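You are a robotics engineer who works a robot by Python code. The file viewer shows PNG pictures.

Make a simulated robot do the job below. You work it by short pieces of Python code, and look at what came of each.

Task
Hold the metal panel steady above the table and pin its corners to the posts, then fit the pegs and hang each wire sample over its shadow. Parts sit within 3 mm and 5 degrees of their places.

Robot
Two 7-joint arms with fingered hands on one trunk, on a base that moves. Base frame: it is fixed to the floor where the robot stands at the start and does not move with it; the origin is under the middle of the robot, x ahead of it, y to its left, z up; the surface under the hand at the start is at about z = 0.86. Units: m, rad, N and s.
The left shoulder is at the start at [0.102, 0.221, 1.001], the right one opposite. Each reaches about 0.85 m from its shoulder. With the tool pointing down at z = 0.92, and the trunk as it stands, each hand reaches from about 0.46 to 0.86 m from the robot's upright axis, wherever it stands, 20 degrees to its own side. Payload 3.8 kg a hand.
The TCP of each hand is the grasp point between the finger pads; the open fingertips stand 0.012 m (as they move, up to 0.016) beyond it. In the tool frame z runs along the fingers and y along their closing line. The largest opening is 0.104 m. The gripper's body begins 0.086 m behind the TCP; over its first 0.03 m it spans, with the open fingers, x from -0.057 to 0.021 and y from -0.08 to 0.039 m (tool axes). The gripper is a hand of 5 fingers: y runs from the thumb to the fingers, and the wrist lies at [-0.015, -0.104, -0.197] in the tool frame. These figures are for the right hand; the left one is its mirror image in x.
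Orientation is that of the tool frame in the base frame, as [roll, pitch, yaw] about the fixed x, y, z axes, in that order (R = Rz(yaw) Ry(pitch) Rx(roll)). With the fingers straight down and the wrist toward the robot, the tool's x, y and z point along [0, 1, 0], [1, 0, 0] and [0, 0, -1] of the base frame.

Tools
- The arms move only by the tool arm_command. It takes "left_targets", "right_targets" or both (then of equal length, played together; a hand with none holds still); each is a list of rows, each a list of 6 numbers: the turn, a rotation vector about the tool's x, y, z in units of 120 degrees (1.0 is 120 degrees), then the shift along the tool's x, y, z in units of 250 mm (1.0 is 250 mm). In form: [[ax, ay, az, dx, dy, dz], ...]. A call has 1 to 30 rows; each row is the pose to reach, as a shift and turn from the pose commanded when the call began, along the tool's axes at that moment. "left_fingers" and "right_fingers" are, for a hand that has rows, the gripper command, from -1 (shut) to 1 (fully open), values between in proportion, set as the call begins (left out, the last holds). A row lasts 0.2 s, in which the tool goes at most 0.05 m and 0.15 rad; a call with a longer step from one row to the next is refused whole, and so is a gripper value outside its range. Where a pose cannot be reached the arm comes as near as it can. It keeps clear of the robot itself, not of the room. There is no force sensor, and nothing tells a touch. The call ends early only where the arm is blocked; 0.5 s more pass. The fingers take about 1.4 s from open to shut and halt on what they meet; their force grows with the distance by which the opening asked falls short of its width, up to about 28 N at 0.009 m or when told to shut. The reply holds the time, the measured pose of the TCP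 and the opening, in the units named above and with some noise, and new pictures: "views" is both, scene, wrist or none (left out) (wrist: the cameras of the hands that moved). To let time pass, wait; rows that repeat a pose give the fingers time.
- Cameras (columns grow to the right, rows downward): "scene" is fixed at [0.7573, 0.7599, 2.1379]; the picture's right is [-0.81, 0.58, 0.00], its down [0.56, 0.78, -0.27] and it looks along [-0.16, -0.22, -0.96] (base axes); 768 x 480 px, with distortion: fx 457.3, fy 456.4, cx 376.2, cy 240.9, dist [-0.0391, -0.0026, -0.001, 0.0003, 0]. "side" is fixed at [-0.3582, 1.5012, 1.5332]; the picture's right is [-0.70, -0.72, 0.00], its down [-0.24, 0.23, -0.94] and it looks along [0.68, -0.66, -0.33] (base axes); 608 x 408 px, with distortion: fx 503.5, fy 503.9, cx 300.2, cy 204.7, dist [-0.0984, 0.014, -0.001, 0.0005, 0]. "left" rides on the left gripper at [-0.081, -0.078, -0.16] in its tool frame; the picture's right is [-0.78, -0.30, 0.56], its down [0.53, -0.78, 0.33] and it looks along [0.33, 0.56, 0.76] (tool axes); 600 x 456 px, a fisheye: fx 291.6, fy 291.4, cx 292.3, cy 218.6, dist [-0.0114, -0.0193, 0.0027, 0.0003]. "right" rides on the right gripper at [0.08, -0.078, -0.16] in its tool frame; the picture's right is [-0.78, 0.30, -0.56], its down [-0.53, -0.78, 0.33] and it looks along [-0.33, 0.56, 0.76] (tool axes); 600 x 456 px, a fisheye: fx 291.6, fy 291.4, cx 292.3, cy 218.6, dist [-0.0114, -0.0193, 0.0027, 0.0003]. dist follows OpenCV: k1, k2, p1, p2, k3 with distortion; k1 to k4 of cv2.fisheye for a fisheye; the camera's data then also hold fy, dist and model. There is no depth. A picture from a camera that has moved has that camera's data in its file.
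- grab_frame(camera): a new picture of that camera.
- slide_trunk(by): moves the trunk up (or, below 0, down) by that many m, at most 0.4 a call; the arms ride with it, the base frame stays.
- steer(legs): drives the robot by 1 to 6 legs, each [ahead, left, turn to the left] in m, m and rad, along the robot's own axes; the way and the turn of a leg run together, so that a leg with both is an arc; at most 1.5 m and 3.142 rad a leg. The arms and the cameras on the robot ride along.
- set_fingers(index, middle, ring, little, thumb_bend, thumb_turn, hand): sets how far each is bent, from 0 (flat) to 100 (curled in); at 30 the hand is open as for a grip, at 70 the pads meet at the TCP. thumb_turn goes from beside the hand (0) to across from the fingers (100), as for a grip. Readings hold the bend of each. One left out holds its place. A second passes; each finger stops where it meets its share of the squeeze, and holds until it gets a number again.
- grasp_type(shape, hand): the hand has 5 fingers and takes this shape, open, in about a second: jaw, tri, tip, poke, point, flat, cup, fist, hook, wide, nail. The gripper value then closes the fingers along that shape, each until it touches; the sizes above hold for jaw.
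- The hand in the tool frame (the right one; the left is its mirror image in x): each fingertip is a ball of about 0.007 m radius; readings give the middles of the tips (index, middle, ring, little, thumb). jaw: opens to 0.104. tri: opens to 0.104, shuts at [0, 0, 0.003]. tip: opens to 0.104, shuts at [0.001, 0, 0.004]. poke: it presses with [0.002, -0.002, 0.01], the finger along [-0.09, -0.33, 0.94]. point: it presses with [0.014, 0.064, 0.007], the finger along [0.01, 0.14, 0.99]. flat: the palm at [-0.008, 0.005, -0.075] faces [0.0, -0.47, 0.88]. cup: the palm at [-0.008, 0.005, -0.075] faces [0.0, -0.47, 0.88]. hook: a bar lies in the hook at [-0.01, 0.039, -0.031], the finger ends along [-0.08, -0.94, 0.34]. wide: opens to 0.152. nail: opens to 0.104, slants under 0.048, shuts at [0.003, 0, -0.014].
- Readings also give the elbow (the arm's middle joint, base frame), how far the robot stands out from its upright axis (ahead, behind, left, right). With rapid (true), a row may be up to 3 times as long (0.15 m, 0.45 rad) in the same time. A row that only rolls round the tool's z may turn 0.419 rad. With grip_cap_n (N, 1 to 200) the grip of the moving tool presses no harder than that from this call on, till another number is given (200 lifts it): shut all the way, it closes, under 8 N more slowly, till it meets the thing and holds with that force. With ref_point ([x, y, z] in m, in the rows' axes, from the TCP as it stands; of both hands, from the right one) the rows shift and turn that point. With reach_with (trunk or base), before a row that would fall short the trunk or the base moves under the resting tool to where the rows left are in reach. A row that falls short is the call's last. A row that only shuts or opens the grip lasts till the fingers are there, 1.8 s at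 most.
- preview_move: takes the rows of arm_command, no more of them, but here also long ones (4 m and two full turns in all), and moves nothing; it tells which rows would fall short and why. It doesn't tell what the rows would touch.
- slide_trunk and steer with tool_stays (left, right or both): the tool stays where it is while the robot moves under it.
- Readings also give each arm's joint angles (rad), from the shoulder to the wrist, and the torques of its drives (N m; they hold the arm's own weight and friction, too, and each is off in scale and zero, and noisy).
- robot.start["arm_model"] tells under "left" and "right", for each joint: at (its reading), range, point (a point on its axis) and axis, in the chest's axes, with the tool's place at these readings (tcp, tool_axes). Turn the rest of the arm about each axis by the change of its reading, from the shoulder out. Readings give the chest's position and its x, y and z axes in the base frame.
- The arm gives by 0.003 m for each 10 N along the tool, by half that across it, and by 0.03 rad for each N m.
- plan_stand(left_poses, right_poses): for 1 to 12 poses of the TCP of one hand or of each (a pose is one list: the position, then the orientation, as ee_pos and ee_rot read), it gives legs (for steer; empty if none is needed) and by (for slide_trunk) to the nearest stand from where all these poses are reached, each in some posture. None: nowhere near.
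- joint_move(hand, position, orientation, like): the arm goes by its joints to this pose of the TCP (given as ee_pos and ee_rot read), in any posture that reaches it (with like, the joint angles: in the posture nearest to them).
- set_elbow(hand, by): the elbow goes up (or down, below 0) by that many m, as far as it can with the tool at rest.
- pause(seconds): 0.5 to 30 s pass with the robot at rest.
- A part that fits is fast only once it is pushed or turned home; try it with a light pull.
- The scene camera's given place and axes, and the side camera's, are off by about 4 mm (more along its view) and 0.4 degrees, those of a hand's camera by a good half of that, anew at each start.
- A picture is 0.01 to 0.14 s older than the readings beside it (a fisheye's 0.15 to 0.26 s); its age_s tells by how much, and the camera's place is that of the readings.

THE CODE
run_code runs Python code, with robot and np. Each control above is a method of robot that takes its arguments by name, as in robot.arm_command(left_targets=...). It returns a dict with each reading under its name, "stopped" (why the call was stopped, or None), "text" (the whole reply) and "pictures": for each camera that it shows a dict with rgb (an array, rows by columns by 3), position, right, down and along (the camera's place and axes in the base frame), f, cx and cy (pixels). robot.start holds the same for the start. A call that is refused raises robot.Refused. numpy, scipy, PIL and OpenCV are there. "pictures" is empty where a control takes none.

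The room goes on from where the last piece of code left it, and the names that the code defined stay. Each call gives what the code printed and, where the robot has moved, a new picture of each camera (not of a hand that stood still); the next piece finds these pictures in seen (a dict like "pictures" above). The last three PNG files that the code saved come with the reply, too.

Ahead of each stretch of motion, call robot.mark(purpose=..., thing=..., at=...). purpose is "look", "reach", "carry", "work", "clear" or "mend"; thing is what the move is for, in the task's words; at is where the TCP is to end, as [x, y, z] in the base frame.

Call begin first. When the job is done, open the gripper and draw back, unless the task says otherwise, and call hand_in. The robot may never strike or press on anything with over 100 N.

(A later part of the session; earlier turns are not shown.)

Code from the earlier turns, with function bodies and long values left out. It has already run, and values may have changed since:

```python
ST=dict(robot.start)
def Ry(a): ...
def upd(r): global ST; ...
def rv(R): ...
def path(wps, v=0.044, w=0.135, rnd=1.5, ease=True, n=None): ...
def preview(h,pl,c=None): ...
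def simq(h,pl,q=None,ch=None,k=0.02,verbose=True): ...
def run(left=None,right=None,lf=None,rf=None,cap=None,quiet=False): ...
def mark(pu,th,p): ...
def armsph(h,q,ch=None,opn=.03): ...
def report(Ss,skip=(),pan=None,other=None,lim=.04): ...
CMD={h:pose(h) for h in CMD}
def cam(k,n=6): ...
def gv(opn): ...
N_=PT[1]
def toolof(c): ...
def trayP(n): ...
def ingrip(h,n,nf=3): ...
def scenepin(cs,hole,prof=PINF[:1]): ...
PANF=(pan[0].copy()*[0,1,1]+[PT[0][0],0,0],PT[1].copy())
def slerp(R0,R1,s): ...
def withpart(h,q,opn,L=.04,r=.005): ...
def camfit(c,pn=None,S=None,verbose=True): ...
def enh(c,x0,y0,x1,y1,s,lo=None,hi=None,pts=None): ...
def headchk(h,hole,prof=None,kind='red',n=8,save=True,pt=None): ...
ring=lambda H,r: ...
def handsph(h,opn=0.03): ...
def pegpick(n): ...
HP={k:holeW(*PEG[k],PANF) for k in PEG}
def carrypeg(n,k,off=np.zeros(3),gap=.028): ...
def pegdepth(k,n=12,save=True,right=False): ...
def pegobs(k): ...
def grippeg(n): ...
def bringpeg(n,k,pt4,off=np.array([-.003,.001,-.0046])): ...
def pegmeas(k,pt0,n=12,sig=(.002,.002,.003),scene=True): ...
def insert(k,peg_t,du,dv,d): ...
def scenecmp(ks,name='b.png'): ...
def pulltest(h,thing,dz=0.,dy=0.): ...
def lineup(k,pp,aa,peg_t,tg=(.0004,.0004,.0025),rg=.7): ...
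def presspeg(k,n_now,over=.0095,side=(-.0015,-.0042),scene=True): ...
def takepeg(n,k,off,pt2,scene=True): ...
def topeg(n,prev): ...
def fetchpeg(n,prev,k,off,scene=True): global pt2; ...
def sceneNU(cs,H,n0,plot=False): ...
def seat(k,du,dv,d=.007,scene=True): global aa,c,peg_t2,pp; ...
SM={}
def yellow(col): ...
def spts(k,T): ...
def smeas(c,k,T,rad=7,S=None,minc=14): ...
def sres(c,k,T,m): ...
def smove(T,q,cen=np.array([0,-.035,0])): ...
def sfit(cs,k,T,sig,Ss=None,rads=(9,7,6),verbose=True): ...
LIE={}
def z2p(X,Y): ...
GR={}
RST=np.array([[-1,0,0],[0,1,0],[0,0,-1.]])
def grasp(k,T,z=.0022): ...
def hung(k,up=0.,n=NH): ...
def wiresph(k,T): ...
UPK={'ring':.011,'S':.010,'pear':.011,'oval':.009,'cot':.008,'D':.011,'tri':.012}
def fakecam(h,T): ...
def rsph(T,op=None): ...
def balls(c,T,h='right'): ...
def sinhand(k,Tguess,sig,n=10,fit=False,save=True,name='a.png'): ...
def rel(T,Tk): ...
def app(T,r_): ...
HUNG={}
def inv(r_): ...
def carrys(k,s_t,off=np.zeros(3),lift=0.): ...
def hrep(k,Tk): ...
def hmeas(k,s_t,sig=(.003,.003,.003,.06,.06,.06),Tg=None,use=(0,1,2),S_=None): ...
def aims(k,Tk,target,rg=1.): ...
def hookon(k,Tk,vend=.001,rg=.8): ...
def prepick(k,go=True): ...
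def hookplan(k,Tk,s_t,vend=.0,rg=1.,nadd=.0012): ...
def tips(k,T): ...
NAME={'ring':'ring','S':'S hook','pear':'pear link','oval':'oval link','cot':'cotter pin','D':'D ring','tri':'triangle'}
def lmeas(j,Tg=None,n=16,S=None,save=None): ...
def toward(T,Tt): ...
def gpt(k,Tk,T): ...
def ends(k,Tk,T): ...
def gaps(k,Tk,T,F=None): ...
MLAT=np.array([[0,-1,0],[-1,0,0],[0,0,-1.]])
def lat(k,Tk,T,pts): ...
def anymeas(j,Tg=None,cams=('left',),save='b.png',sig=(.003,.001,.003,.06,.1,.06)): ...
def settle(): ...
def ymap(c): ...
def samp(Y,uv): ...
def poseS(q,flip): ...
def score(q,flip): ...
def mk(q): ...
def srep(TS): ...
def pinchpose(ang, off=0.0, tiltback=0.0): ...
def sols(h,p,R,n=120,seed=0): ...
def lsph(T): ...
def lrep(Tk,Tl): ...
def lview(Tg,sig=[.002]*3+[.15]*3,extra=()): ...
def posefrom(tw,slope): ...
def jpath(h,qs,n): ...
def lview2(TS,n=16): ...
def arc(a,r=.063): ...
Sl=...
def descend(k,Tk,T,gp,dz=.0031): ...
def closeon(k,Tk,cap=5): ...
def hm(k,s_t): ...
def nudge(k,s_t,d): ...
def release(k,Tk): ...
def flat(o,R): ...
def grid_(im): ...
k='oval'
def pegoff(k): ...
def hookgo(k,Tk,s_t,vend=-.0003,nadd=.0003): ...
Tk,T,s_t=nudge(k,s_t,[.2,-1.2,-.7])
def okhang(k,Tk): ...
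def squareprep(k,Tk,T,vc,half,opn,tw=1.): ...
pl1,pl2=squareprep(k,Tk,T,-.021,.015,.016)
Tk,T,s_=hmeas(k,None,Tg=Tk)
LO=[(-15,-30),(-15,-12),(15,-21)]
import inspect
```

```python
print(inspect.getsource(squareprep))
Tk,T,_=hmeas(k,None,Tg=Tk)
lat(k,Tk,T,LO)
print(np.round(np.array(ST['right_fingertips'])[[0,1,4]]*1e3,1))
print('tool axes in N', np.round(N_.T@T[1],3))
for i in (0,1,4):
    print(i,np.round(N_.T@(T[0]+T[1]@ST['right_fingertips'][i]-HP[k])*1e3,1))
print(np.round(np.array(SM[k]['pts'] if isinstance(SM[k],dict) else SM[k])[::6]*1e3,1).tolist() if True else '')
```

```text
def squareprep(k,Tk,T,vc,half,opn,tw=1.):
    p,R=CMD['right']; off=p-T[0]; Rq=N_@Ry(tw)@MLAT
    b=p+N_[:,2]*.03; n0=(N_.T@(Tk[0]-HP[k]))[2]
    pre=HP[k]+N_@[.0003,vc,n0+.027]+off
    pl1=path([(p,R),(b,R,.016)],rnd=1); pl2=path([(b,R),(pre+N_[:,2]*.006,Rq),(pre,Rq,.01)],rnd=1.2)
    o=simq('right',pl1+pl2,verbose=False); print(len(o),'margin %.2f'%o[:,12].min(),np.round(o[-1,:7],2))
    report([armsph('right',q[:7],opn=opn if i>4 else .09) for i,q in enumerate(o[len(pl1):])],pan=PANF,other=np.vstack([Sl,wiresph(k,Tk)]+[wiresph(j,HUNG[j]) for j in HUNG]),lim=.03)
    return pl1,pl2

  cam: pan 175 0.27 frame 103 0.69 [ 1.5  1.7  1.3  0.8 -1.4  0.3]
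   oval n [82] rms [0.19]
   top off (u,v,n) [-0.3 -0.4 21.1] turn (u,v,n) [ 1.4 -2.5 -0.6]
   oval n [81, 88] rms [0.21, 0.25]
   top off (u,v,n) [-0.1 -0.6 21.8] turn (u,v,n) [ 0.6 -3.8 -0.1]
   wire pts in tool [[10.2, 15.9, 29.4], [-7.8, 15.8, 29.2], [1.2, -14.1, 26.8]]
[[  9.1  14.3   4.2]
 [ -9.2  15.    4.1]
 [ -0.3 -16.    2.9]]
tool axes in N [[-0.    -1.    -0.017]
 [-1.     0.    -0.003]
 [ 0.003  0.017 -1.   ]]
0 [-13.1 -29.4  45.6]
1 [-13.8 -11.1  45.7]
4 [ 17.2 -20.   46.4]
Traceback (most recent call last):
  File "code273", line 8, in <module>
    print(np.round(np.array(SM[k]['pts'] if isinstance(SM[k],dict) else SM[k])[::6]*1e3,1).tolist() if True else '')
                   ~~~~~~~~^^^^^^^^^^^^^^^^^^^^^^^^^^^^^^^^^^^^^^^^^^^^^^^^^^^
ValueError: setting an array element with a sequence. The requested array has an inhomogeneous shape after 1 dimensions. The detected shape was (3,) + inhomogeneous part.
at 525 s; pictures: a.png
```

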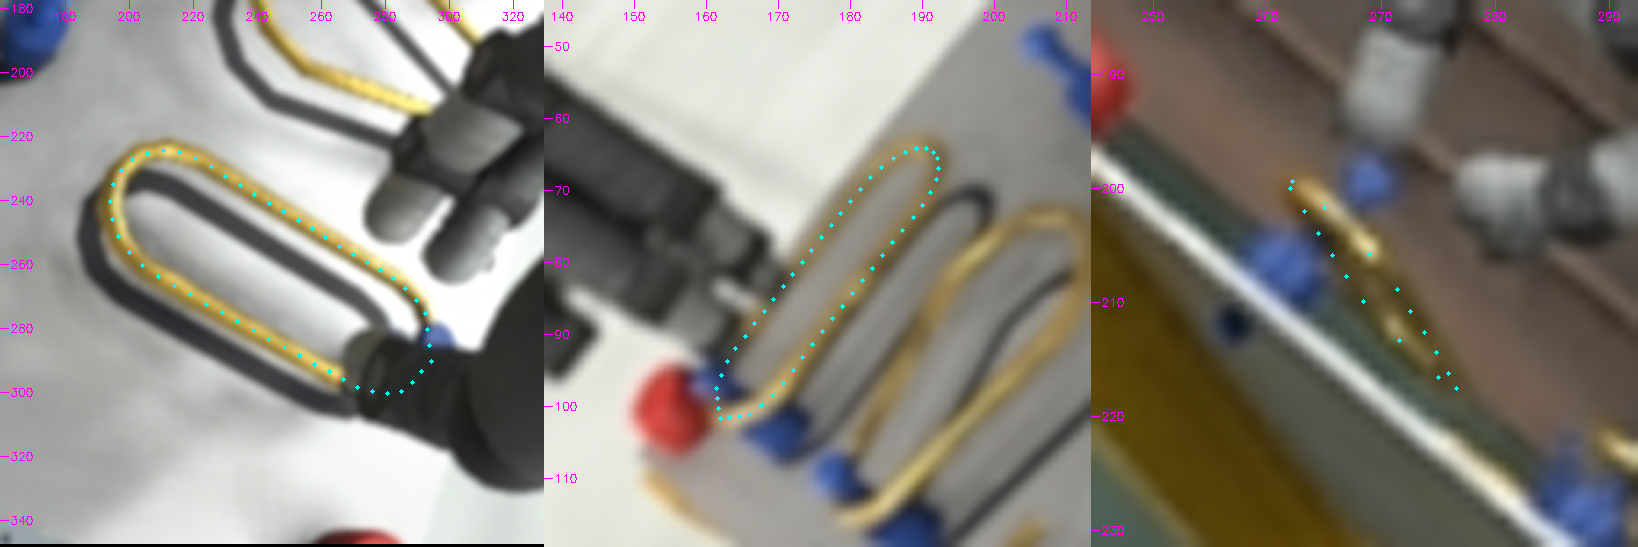

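```python
p,R=CMD['right']
Rn=N_@Ry(1.5)@N_.T@R
p1=p+R@np.array([0,.0013,.009]); p2=p+R@np.array([0,.0013,.0157])
mark('work','wire sample (%s)'%NAME[k],p2)
run(right=path([(p,R),(p1,Rn,.006),(p2,Rn,.0025)],rnd=1)); settle()
Tk,T,_=hmeas(k,None,Tg=Tk); lat(k,Tk,T,LO)
print(np.round(np.array(ST['right_fingertips'])[[0,1,4]]*1e3,1))
```

```text
["right joints allow a turn about the tool's z of: [4.538, -0.524]"]
right p [-0.0377 -0.1197  1.1868] dp [-0.7 -1.2  0.2] dr [ 0.    0.1  -0.17] open 0.0153 q [ 1.83  1.12 -1.96  1.96 -0.97 -0.26  1.  ] el [-0.47 -0.45  1.27]
  cam: pan 170 0.39 frame 83 0.77 [ 2.2  1.1  0.3  0.6 -0.   1.5]
   oval n [67] rms [0.26]
   top off (u,v,n) [-0.  -0.6 21.4] turn (u,v,n) [ 8.1 -0.2 -1.7]
   oval n [67, 73] rms [0.28, 0.18]
   top off (u,v,n) [ 0.  -0.6 21.6] turn (u,v,n) [ 6.7 -1.3 -1. ]
   wire pts in tool [[9.0, 14.8, 16.8], [-8.9, 14.7, 14.7], [0.6, -15.2, 13.9]]
[[  9.1  14.3   4.2]
 [ -9.2  15.    4.1]
 [ -0.3 -16.    2.9]]
at 527 s; pictures: scene, right, side, a.png
```

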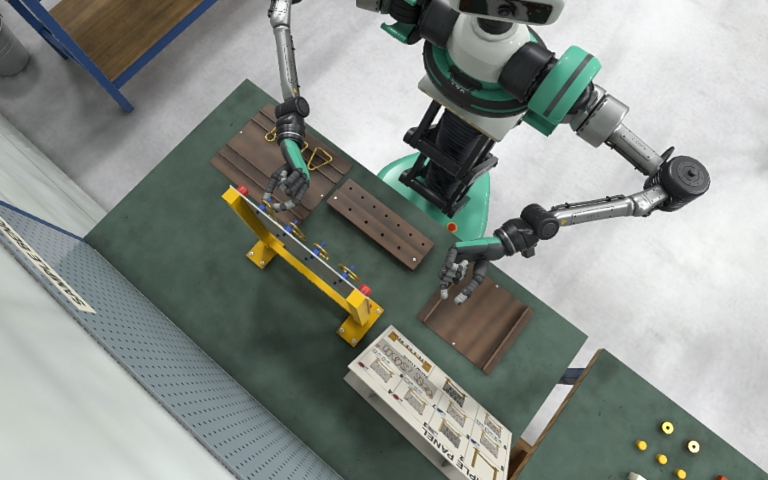

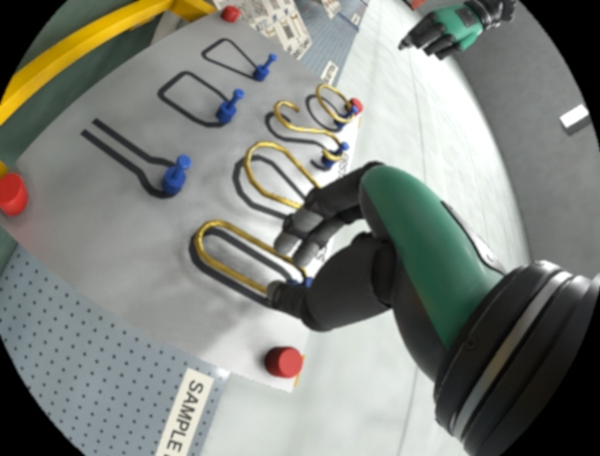

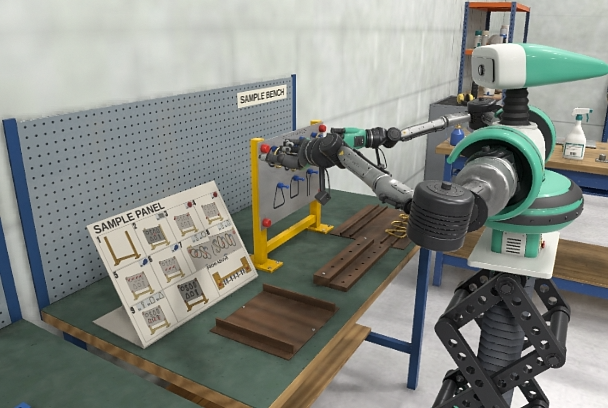

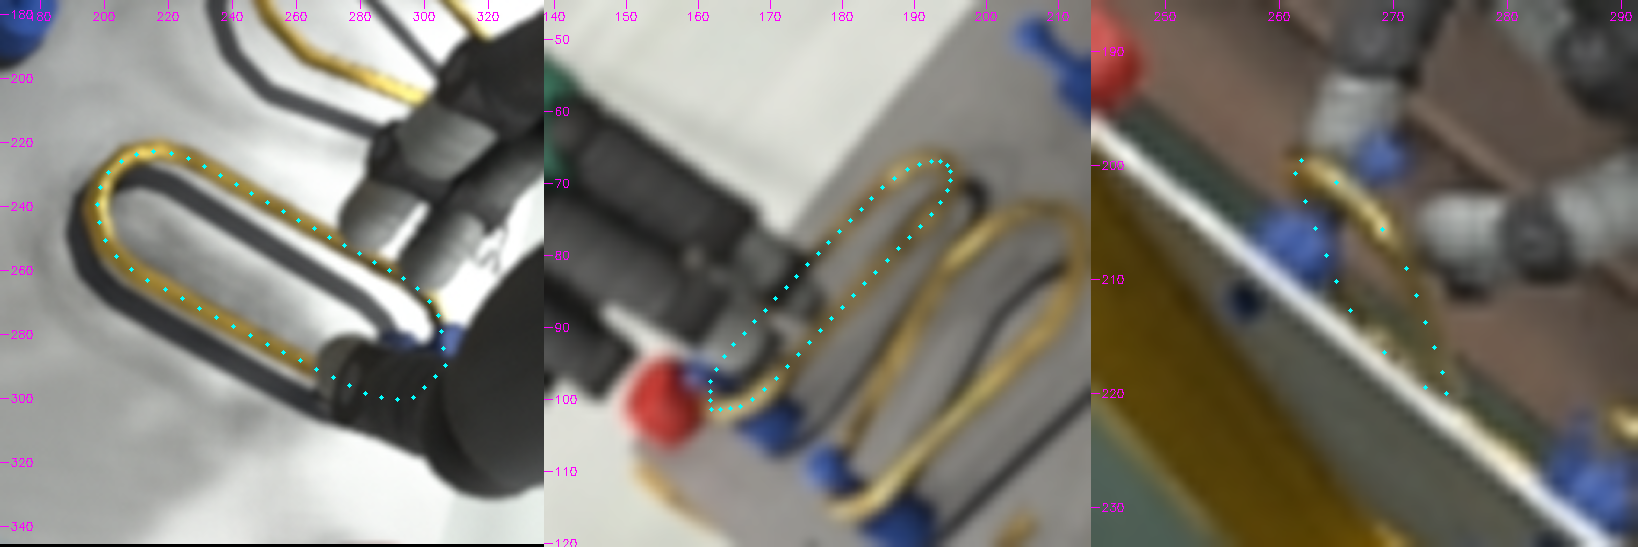

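```python
p,R=CMD['right']
p1=p+N_[:,2]*.005; p2=p+N_[:,2]*.018
mark('clear','wire sample (%s)'%NAME[k],p2)
run(right=path([(p,R),(p1,R,.0018),(p2,R,.008)],rnd=1)); upd(robot.pause(seconds=1.0))
Tk,T,_=hmeas(k,None,Tg=hung(k)); lat(k,Tk,T,LO)
```

```text
["right joints allow a turn about the tool's z of: [4.538, -0.524]"]
right p [-0.0566 -0.1192  1.1861] dp [-1.6 -0.8 -0.5] dr [ 0.1   0.19 -0.12] open 0.0153 q [ 1.87  1.16 -2.    2.03 -0.9  -0.28  0.92] el [-0.48 -0.45  1.27]
  cam: pan 171 0.26 frame 111 0.71 [ 1.8  2.3  0.8  0.2 -0.1  1.5]
   oval n [84] rms [0.22]
   top off (u,v,n) [ 0.  -0.3 21.3] turn (u,v,n) [ 1.6  1.1 -0.8]
   oval n [84, 82] rms [0.26, 0.26]
   top off (u,v,n) [ 0.1 -0.5 21.7] turn (u,v,n) [ 0.7 -0.2 -0.3]
   wire pts in tool [[10.2, 13.8, 31.5], [-7.8, 13.8, 31.3], [1.3, -16.2, 30.1]]
at 529 s; pictures: scene, right, side, a.png
```

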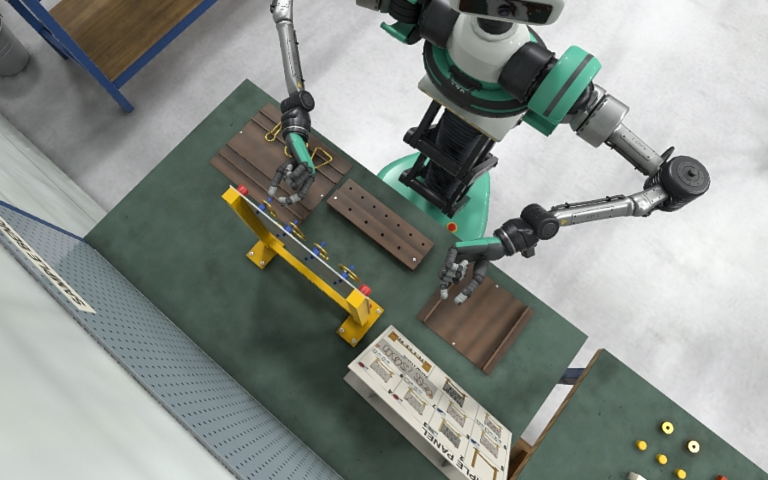

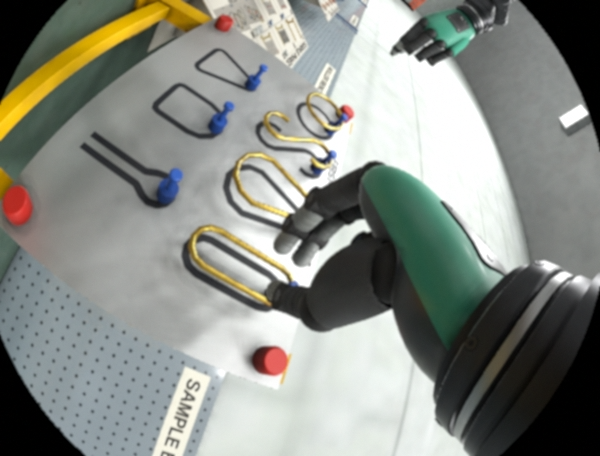

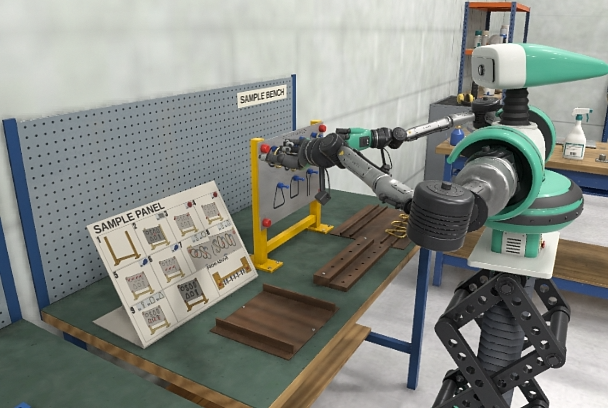

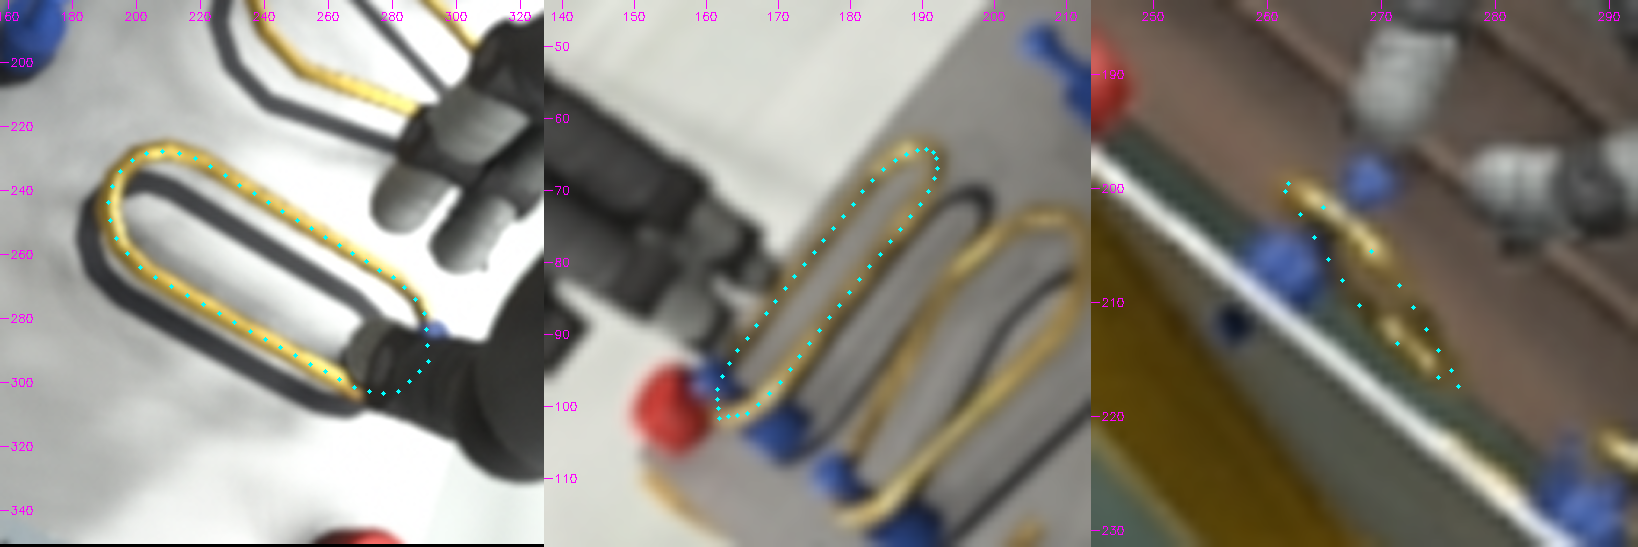

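```python
HUNG['oval']=Tk
for kk in ('cot','D','tri'):
    print(kk,GR[kk],UPK[kk])
    try:
        pl=prepick(kk); preview('right',pl)
    except AssertionError as e: print('assert')
```

```text
cot (np.float64(-0.03838267284778415), np.float64(0.08759848469344084)) 0.008
21 rows, margin 0.07 err 0.0000 j6 max -0.27 q end [ 1.28  1.8  -1.69  2.08  1.08 -0.53  0.51]
clear: {'board': (28, 17)}
assert
D (np.float64(-0.028322811003000693), np.float64(0.06890503227354389)) 0.011
21 rows, margin 0.04 err 0.0000 j6 max -0.27 q end [ 1.34  1.65 -1.75  2.24  0.72 -0.75  1.01]
clear: {'board': (29, 17)}
assert
tri (np.float64(-0.031181593507382296), np.float64(0.07297545394004686)) 0.012
21 rows, margin 0.01 err 0.0023 j6 max -0.27 q end [ 1.27  1.48 -1.71  2.37  0.54 -0.98  1.29]
clear: {'board': (28, 17)}
assert
at 529 s; pictures: none, as the robot has not moved
```

```python
print([j['range'] if isinstance(j,dict) else j for j in (robot.start['arm_model']['right'] if isinstance(robot.start['arm_model']['right'],list) else robot.start['arm_model']['right'].get('joints',[]))])
def prepick2(k,mx=-.16,mz=1.03,s=.45,back=.03):
    p,R=CMD['right']; g,Rg=grasp(k,LIE[k]); pre=g+[0,0,.04]
    b=p+N_[:,2]*back
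    m=b*.55+pre*.45; m[0]=min(mx,m[0]); m[2]=max(m[2],mz)
    return path([(p,R),(b,R,.03),(m,slerp(R,Rg,s)),(g+[0,0,.07],Rg),(pre,Rg,.03)])
for kk in ('cot','D'):
    pl=prepick2(kk); o=simq('right',pl,verbose=False); print(kk); print(np.round(o[:,[0,1,2,3,4,5,6,12]],2))
```

```text
[]
cot
[[ 1.86  1.19 -1.98  2.06 -0.87 -0.27  0.88  0.45]
 [ 1.89  1.24 -2.02  2.14 -0.76 -0.3   0.78  0.37]
 [ 1.89  1.3  -2.05  2.21 -0.63 -0.36  0.71  0.3 ]
 [ 1.88  1.35 -2.06  2.26 -0.51 -0.41  0.66  0.25]
 [ 1.85  1.4  -2.05  2.3  -0.4  -0.46  0.64  0.21]
 [ 1.81  1.46 -2.04  2.34 -0.31 -0.5   0.63  0.18]
 [ 1.77  1.51 -2.02  2.36 -0.23 -0.53  0.64  0.15]
 [ 1.73  1.55 -1.99  2.38 -0.15 -0.56  0.65  0.13]
 [ 1.7   1.6  -1.97  2.4  -0.06 -0.58  0.66  0.12]
 [ 1.66  1.64 -1.94  2.4   0.04 -0.59  0.66  0.11]
 [ 1.63  1.69 -1.91  2.4   0.16 -0.6   0.66  0.11]
 [ 1.6   1.73 -1.87  2.39  0.28 -0.61  0.65  0.12]
 [ 1.56  1.76 -1.83  2.37  0.41 -0.61  0.63  0.14]
 [ 1.53  1.79 -1.8   2.34  0.55 -0.61  0.61  0.17]
 [ 1.49  1.81 -1.76  2.3   0.69 -0.61  0.58  0.21]
 [ 1.45  1.83 -1.73  2.25  0.84 -0.61  0.54  0.26]
 [ 1.41  1.84 -1.71  2.2   1.   -0.61  0.49  0.32]
 [ 1.37  1.84 -1.7   2.13  1.12 -0.61  0.45  0.38]
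 [ 1.34  1.81 -1.72  2.09  1.11 -0.56  0.48  0.42]
 [ 1.31  1.8  -1.72  2.08  1.08 -0.54  0.5   0.43]]
D
[[ 1.86  1.19 -1.98  2.06 -0.87 -0.27  0.88  0.45]
 [ 1.89  1.24 -2.02  2.15 -0.76 -0.31  0.77  0.37]
 [ 1.89  1.28 -2.05  2.21 -0.61 -0.38  0.7   0.3 ]
 [ 1.87  1.31 -2.06  2.26 -0.49 -0.46  0.66  0.25]
 [ 1.83  1.34 -2.05  2.31 -0.39 -0.54  0.65  0.21]
 [ 1.79  1.37 -2.03  2.34 -0.31 -0.6   0.66  0.17]
 [ 1.75  1.4  -2.    2.37 -0.24 -0.67  0.69  0.14]
 [ 1.71  1.43 -1.98  2.4  -0.17 -0.72  0.72  0.12]
 [ 1.67  1.45 -1.95  2.41 -0.1  -0.76  0.76  0.1 ]
 [ 1.63  1.48 -1.93  2.43 -0.02 -0.8   0.79  0.09]
 [ 1.61  1.51 -1.9   2.44  0.07 -0.83  0.83  0.08]
 [ 1.58  1.54 -1.87  2.44  0.16 -0.84  0.86  0.08]
 [ 1.56  1.57 -1.85  2.43  0.26 -0.85  0.88  0.08]
 [ 1.53  1.6  -1.82  2.42  0.36 -0.85  0.91  0.1 ]
 [ 1.51  1.62 -1.8   2.4   0.46 -0.85  0.92  0.12]
 [ 1.49  1.65 -1.78  2.37  0.57 -0.84  0.93  0.14]
 [ 1.46  1.67 -1.76  2.33  0.69 -0.83  0.93  0.18]
 [ 1.43  1.69 -1.75  2.29  0.78 -0.81  0.93  0.22]
 [ 1.38  1.67 -1.77  2.25  0.75 -0.77  0.98  0.26]
 [ 1.35  1.65 -1.76  2.24  0.72 -0.75  1.    0.27]]
at 529 s; pictures: none, as the robot has not moved
```

```python
k='cot'
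pl=prepick2(k,mx=-.145); o=simq('right',pl,verbose=False); print(len(pl),o[:,12].min(),o[:,7].max())
oth=np.vstack([Sl]+[wiresph(j,HUNG[j]) for j in HUNG])
report([armsph('right',q[:7],opn=GR[k][1]+.013) for q in o[1:]],pan=PANF,other=oth,lim=.04)
preview('right',pl)
assert o[:,12].min()>.1
mark('reach','wire sample (%s)'%NAME[k],grasp(k,LIE[k])[0])
run(right=pl,rf=gv(GR[k][1]+.013)); settle()
Tk,T,gp,c=sinhand(k,LIE[k],[.004,.004,.003,1e-4,1e-4,.06],n=6)
```

```text
20 0.11106679128074859 3.370659436773418e-07
clear: {'board': (28, 18)}
every row is in reach
right fingertips at the last pose, as now bent (base frame): [[0.616, 0.019, 0.915], [0.622, 0.002, 0.915], [0.606, -0.02, 0.974], [0.609, -0.031, 0.981], [0.59, 0.001, 0.916]]
["right joints allow a turn about the tool's z of: [2.443, -3.316]"]
right p [-0.2641 -0.4011  0.9198] dp [-0.6  1.2  0.5] dr [ 0.18 -0.32  0.11] open 0.097 q [ 1.69  1.84 -2.03  2.1   1.09 -0.62  0.42] el [-0.67 -0.48  1.23]
   cot n [94] rms [0.2]
   grasp point in tool [-1.  -0.3 42.3] turn [ 0.3 -0.  -0.3]
at 534 s; pictures: scene, right, side, a.png
```

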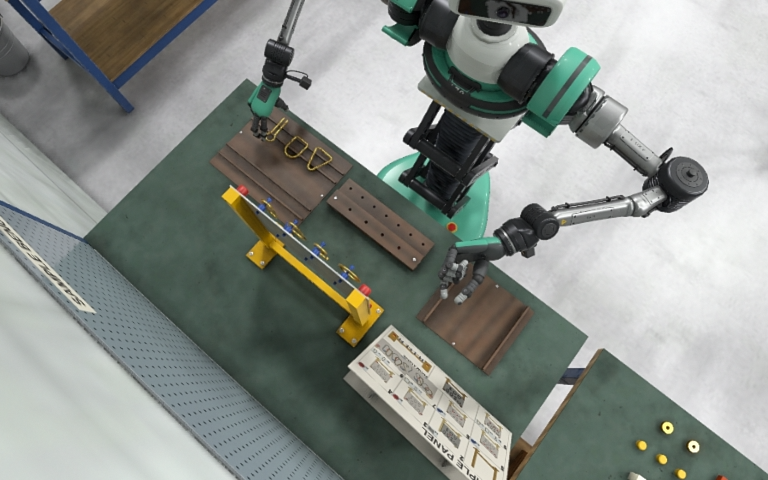

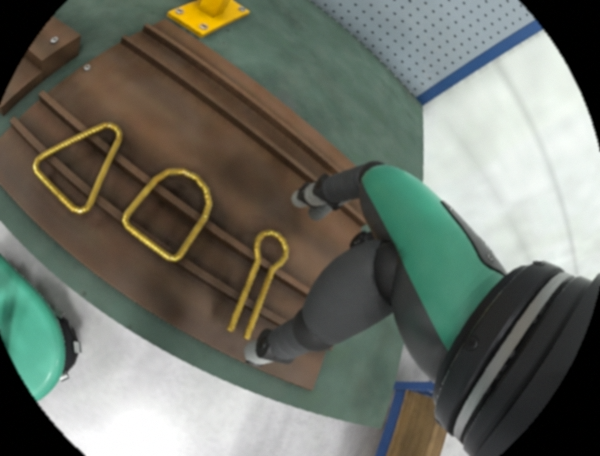

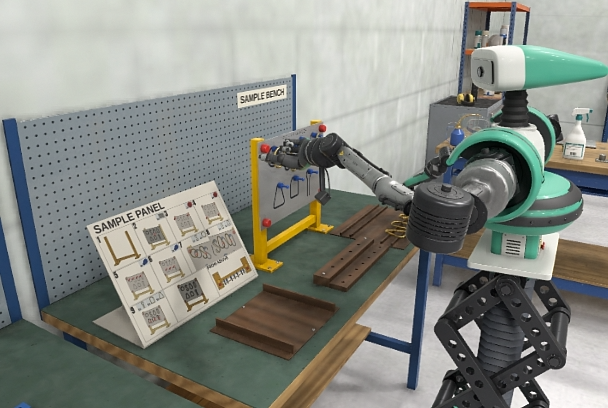

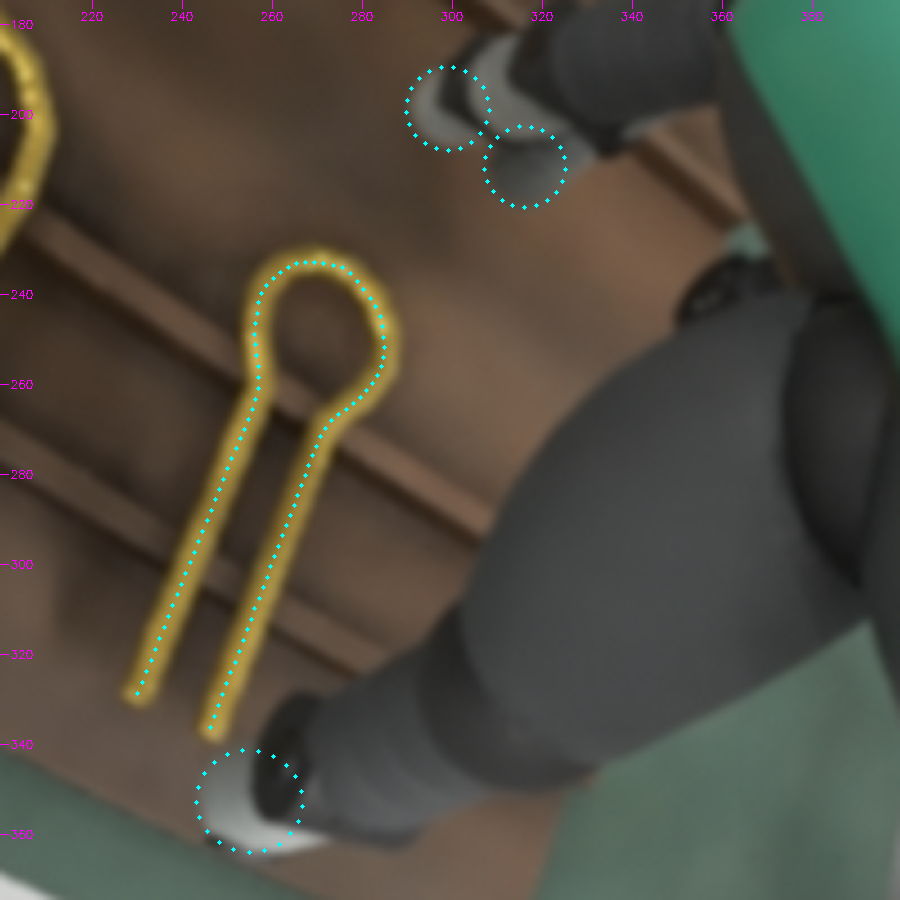

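```python
P=SM[k][0] if isinstance(SM[k],(tuple,list)) else SM[k]
print(type(SM[k]),[np.shape(a) for a in SM[k]])
P=np.array(P); print(np.round(P[::4]*1e3,1).tolist())
print(np.round(np.array(ST['right_fingertips'])[[0,1,4]]*1e3,1).tolist(),ST['right_opening'])
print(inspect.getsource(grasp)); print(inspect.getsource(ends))
ends(k,Tk,T)
```

```text
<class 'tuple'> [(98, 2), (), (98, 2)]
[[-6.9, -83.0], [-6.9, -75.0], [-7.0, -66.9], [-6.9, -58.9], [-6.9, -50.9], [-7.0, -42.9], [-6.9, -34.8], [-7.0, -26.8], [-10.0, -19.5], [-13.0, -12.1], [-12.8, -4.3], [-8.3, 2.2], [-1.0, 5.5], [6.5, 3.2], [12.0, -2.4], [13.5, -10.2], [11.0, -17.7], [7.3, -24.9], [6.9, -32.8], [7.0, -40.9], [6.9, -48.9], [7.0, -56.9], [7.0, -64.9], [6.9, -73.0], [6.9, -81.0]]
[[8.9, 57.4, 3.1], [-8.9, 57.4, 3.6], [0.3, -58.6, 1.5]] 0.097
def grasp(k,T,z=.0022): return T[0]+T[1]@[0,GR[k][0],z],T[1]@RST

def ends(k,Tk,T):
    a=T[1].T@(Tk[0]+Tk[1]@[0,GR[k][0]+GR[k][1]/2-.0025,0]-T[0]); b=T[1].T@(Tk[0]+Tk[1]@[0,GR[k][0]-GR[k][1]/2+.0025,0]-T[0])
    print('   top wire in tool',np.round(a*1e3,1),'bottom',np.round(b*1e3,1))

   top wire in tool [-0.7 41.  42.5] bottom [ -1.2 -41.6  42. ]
at 534 s; pictures: none, as the robot has not moved
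```

```python
Tk,T,gp,c=descend(k,Tk,T,gp,dz=.0024); ends(k,Tk,T)
```

```text
to [-0.2641 -0.4033  0.8794]
["right joints allow a turn about the tool's z of: [2.443, 0.0]"]
right p [-0.2646 -0.4033  0.8808] dp [-0.5  0.   1.4] dr [-0.05 -0.28  0.11] open 0.097 q [ 1.64  1.78 -2.11  2.03  0.98 -0.5   0.51] el [-0.65 -0.49  1.23]
   cot n [89] rms [0.25]
   grasp point in tool [0.6 0.2 1.9] turn [0.3 0.1 0.1]
   top wire in tool [ 0.5 41.5  2.1] bottom [  0.7 -41.1   1.7]
at 536 s; pictures: scene, right, side, a.png
```

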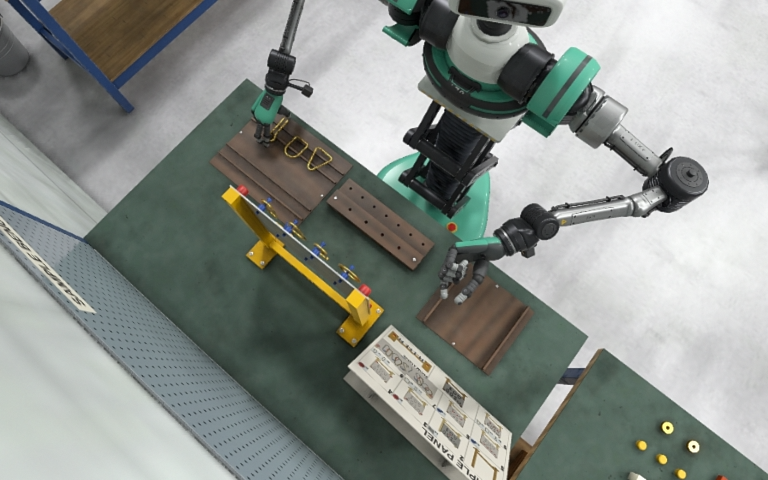

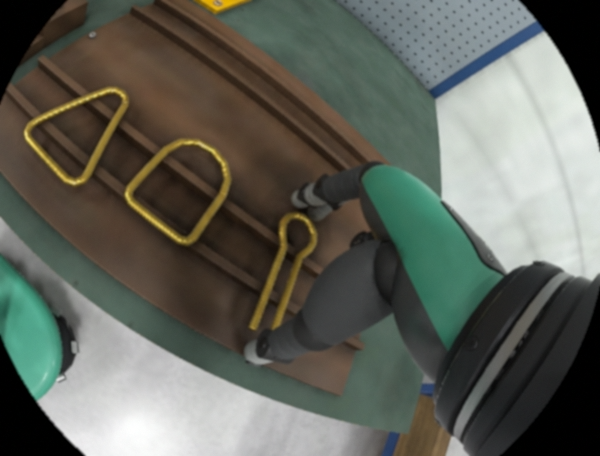

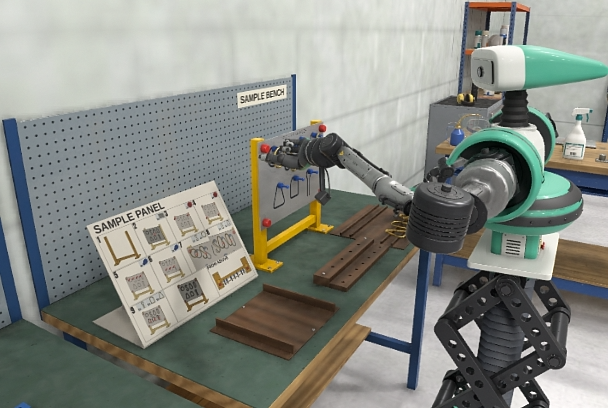

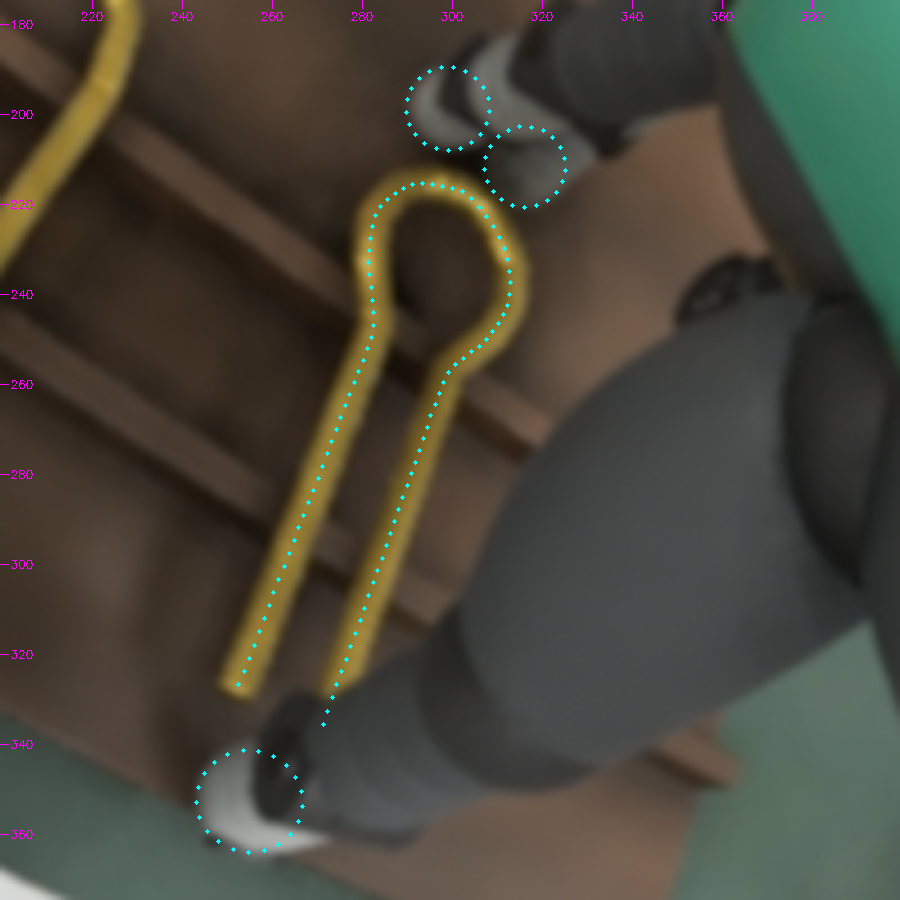

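```python
Tk,T,gp,c=closeon(k,Tk)
```

```text
["right joints allow a turn about the tool's z of: [2.443, 0.0]"]
right p [-0.2646 -0.4034  0.8804] dp [-0.6 -0.1  1. ] dr [-0.05 -0.28  0.11] open 0.0865 q [ 1.64  1.78 -2.11  2.03  0.98 -0.5   0.52] el [-0.65 -0.49  1.23]
[[8.9, 49.9, 4.3], [-8.7, 49.7, 3.7], [0.6, -49.0, 2.8]] 0.0859
   cot n [80] rms [0.2]
   grasp point in tool [-0.1  2.1  2.7] turn [ 3.1 -2.5  0.7]
   top wire in tool [-0.7 43.3  4.9] bottom [  0.4 -39.1   0.5]
at 538 s; pictures: scene, right, side, a.png
```

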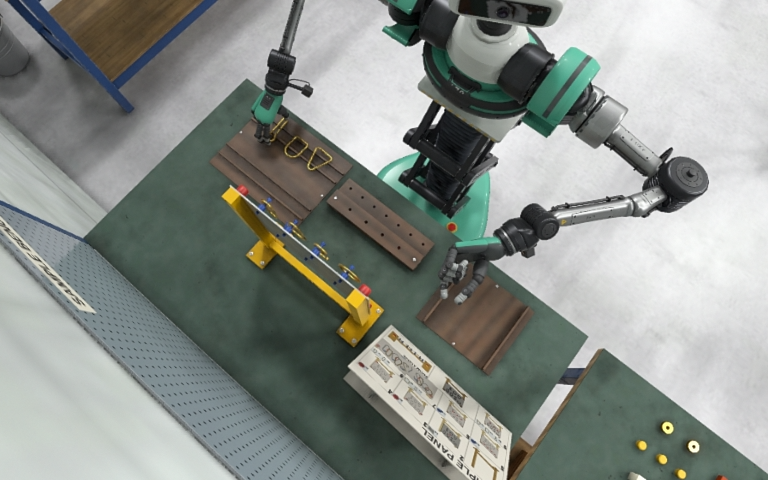

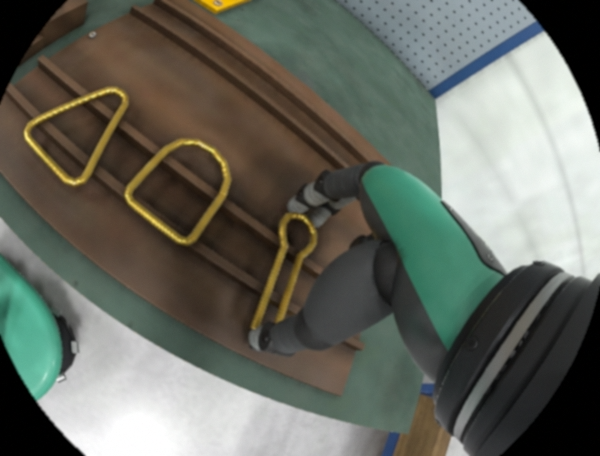

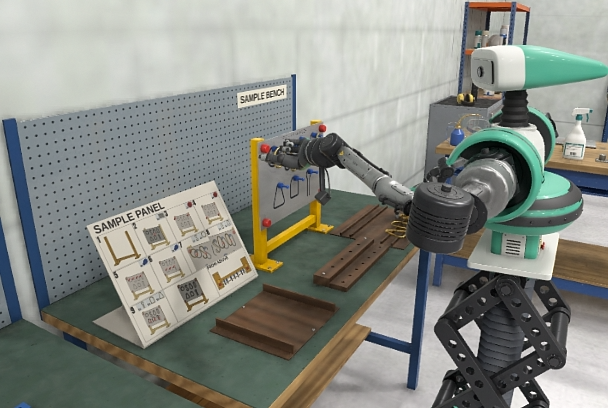

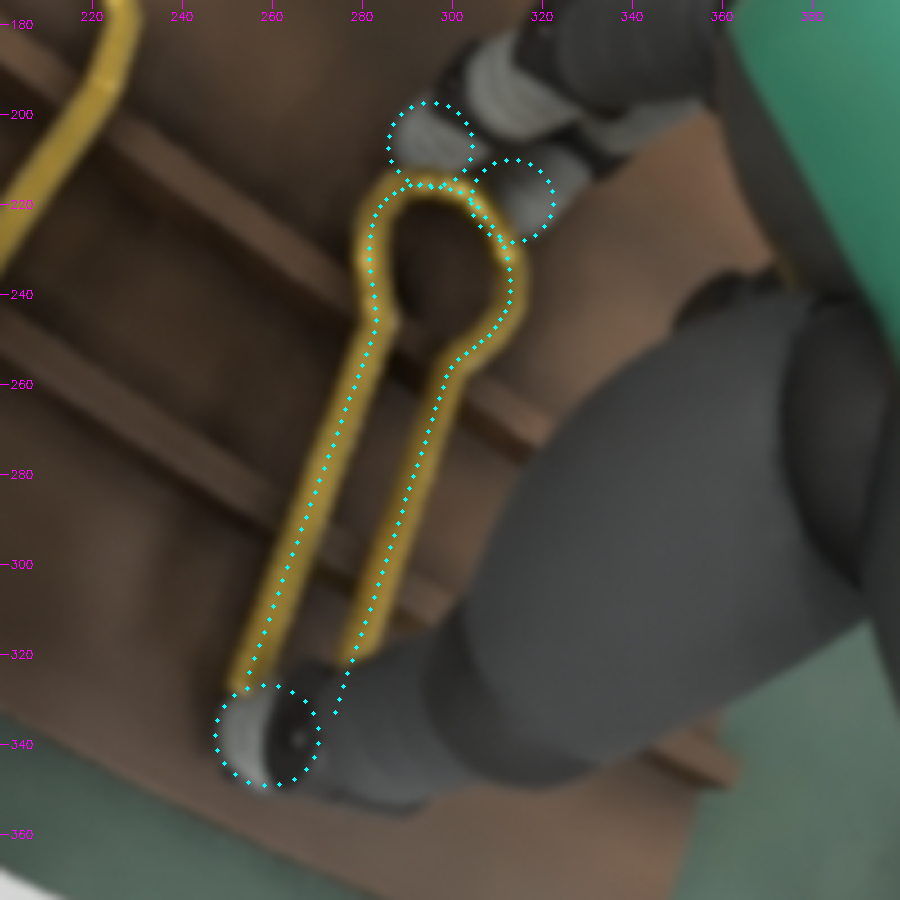

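```python
c=cam('right',24); T=toolof(c); S=rsph(T)
Tf,ms=sfit([c],k,LIE[k],[.004,.004,.003,1e-4,1e-4,.06],[S])
ends(k,Tf,T); print(np.round(Tf[0],4),np.round(LIE[k][0],4),np.round(np.degrees(rv(T[1].T@Tf[1]@RST)),2))
r=sres(c,k,Tf,ms[0]); print(list(zip(ms[0][0].tolist(),np.round(r,2).tolist())))
```

```text
   cot n [87] rms [0.31]
   top wire in tool [ 0.5 41.5  2.2] bottom [ -0.1 -41.1   1.8]
[-0.2239 -0.3994  0.878 ] [-0.2252 -0.4006  0.8771] [ 0.27  0.07 -0.47]
[(2, -0.23), (3, -0.24), (4, -0.15), (5, -0.09), (6, -0.1), (7, -0.0), (8, -0.01), (9, 0.08), (10, 0.32), (11, -0.2), (12, -0.24), (13, -0.1), (14, -0.06), (15, -0.18), (16, -0.23), (17, -0.01), (18, -0.13), (19, -0.29), (20, -0.11), (21, -0.23), (22, -0.17), (23, -0.32), (24, -0.39), (25, -0.25), (26, -0.31), (27, -0.0), (28, -0.32), (29, -0.08), (30, 0.13), (31, 0.19), (32, 0.13), (33, 0.3), (34, 0.15), (35, 0.04), (36, 0.04), (37, 0.25), (38, 0.21), (39, -0.1), (40, -0.24), (41, -0.31), (42, -0.38), (43, 0.35), (44, 0.4), (45, 0.3), (46, 0.42), (47, 0.42), (48, 0.45), (49, 0.3), (50, 0.12), (51, -0.07), (52, -0.14), (53, 0.29), (54, 0.2), (55, -0.04), (56, -0.08), (57, -0.15), (58, -0.3), (59, -0.02), (60, 0.23), (61, -0.0), (62, 0.11), (63, 0.53), (64, 0.74), (65, 0.82), (66, 0.74), (67, 0.67), (68, 0.14), (69, -0.33), (70, -0.63), (71, -0.77), (72, -0.55), (73, -0.48), (74, -0.24), (75, -0.2), (76, -0.17), (77, -0.25), (78, -0.48), (79, -0.56), (80, -0.35), (81, -0.28), (82, -0.15), (83, -0.1), (84, -0.12), (85, -0.14), (86, -0.09), (87, -0.15), (88, -0.34)]
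at 538 s; pictures: none, as the robot has not moved
```

```python
Tk=Tf; s_t=rel(T,Tk)
pl=carrys(k,s_t,lift=.025,off=N_@[0,-.002,.002]); preview('right',pl)
o=simq('right',pl)
```

```text
17 rows, margin 0.16 err 0.0000 j6 max -0.47
clear: {'peg_cotk': (15, 13), 'trayR': (15, 13), 'trayB': (26, 12), 'board': (26, 0), 'arm': (27, 13)}
every row is in reach
right fingertips at the last pose, as now bent (base frame): [[0.722, 0.371, 1.111], [0.727, 0.354, 1.111], [0.668, 0.322, 1.053], [0.666, 0.309, 1.052], [0.723, 0.363, 1.012]]
[ 1.61  1.77 -2.07  2.03  0.99 -0.51  0.51] err 0.000 0.00 elbow [-0.65 -0.49  1.23] m 0.48
[ 1.58  1.81 -1.99  2.1   0.95 -0.52  0.56] err 0.000 0.00 elbow [-0.66 -0.49  1.24] m 0.41
[ 1.68  1.81 -2.12  2.23  0.33 -0.47  1.13] err 0.000 0.00 elbow [-0.66 -0.49  1.23] m 0.28
[ 1.84  1.73 -2.35  2.3  -0.33 -0.6   1.71] err 0.000 0.00 elbow [-0.64 -0.49  1.22] m 0.21
[ 1.78  1.49 -2.39  2.29 -0.7  -0.93  2.09] err 0.000 0.00 elbow [-0.57 -0.49  1.23] m 0.18
[ 1.57  1.2  -2.26  2.19 -0.86 -1.29  2.21] err 0.000 0.00 elbow [-0.49 -0.46  1.22] m 0.30
[ 1.38  0.92 -2.1   1.98 -0.99 -1.54  2.22] err 0.000 0.00 elbow [-0.43 -0.41  1.18] m 0.46
[ 1.24  0.68 -1.96  1.7  -1.14 -1.65  2.22] err 0.000 0.00 elbow [-0.4  -0.36  1.14] m 0.36
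[ 1.18  0.63 -1.87  1.58 -1.18 -1.58  2.25] err 0.000 0.00 elbow [-0.4  -0.34  1.13] m 0.42
at 538 s; pictures: scene, side
```

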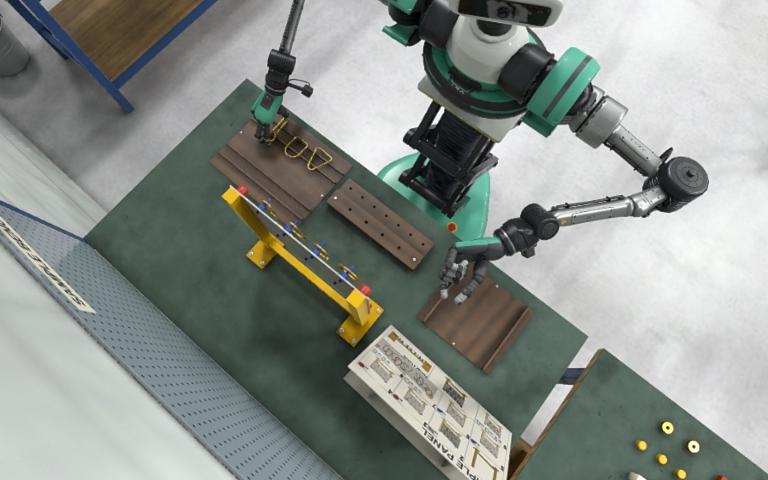

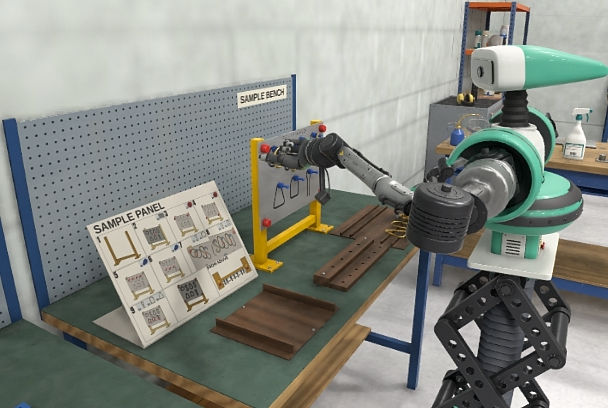

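```python
mark('carry','wire sample (%s)'%NAME[k],app(hung(k),inv(s_t))[0])
run(right=pl); settle()
Tk,T,s_t=hm(k,s_t); ends(k,Tk,T); print(np.round(np.array(ST['right_fingertips'])[[0,1,4]]*1e3,1).tolist(),ST['right_opening'])
```

```text
["right joints allow a turn about the tool's z of: [2.269, -5.236]"]
right p [-0.0556 -0.0916  1.0604] dp [-0.6 -0.1 -0.6] dr [ 0.05 -0.06  0.11] open 0.0845 q [ 1.28  0.59 -2.01  1.57 -1.09 -1.66  2.29] el [-0.38 -0.34  1.15]
  cam: pan 174 0.42 frame 61 0.42 [-1.6 -0.9  1.3 -1.3 -1.4  1.3]
   cot n [85] rms [0.27]
   top off (u,v,n) [ 0.1  9.2 47.2] turn (u,v,n) [-1.9 -1.3 -1.6]
   cot n [84, 24] rms [0.29, 0.3]
   top off (u,v,n) [-0.   9.  47.6] turn (u,v,n) [-0.5 -0.6 -1. ]
   in hand [-0.9 39.7  3. ] [ 0.8 -0.8  0.4]
   top wire in tool [-0.9 42.6  3. ] bottom [ -0.4 -40.    1.9]
[[8.9, 49.9, 4.3], [-8.7, 49.7, 3.7], [0.6, -49.0, 2.8]] 0.0845
at 542 s; pictures: scene, right, side, a.png
```

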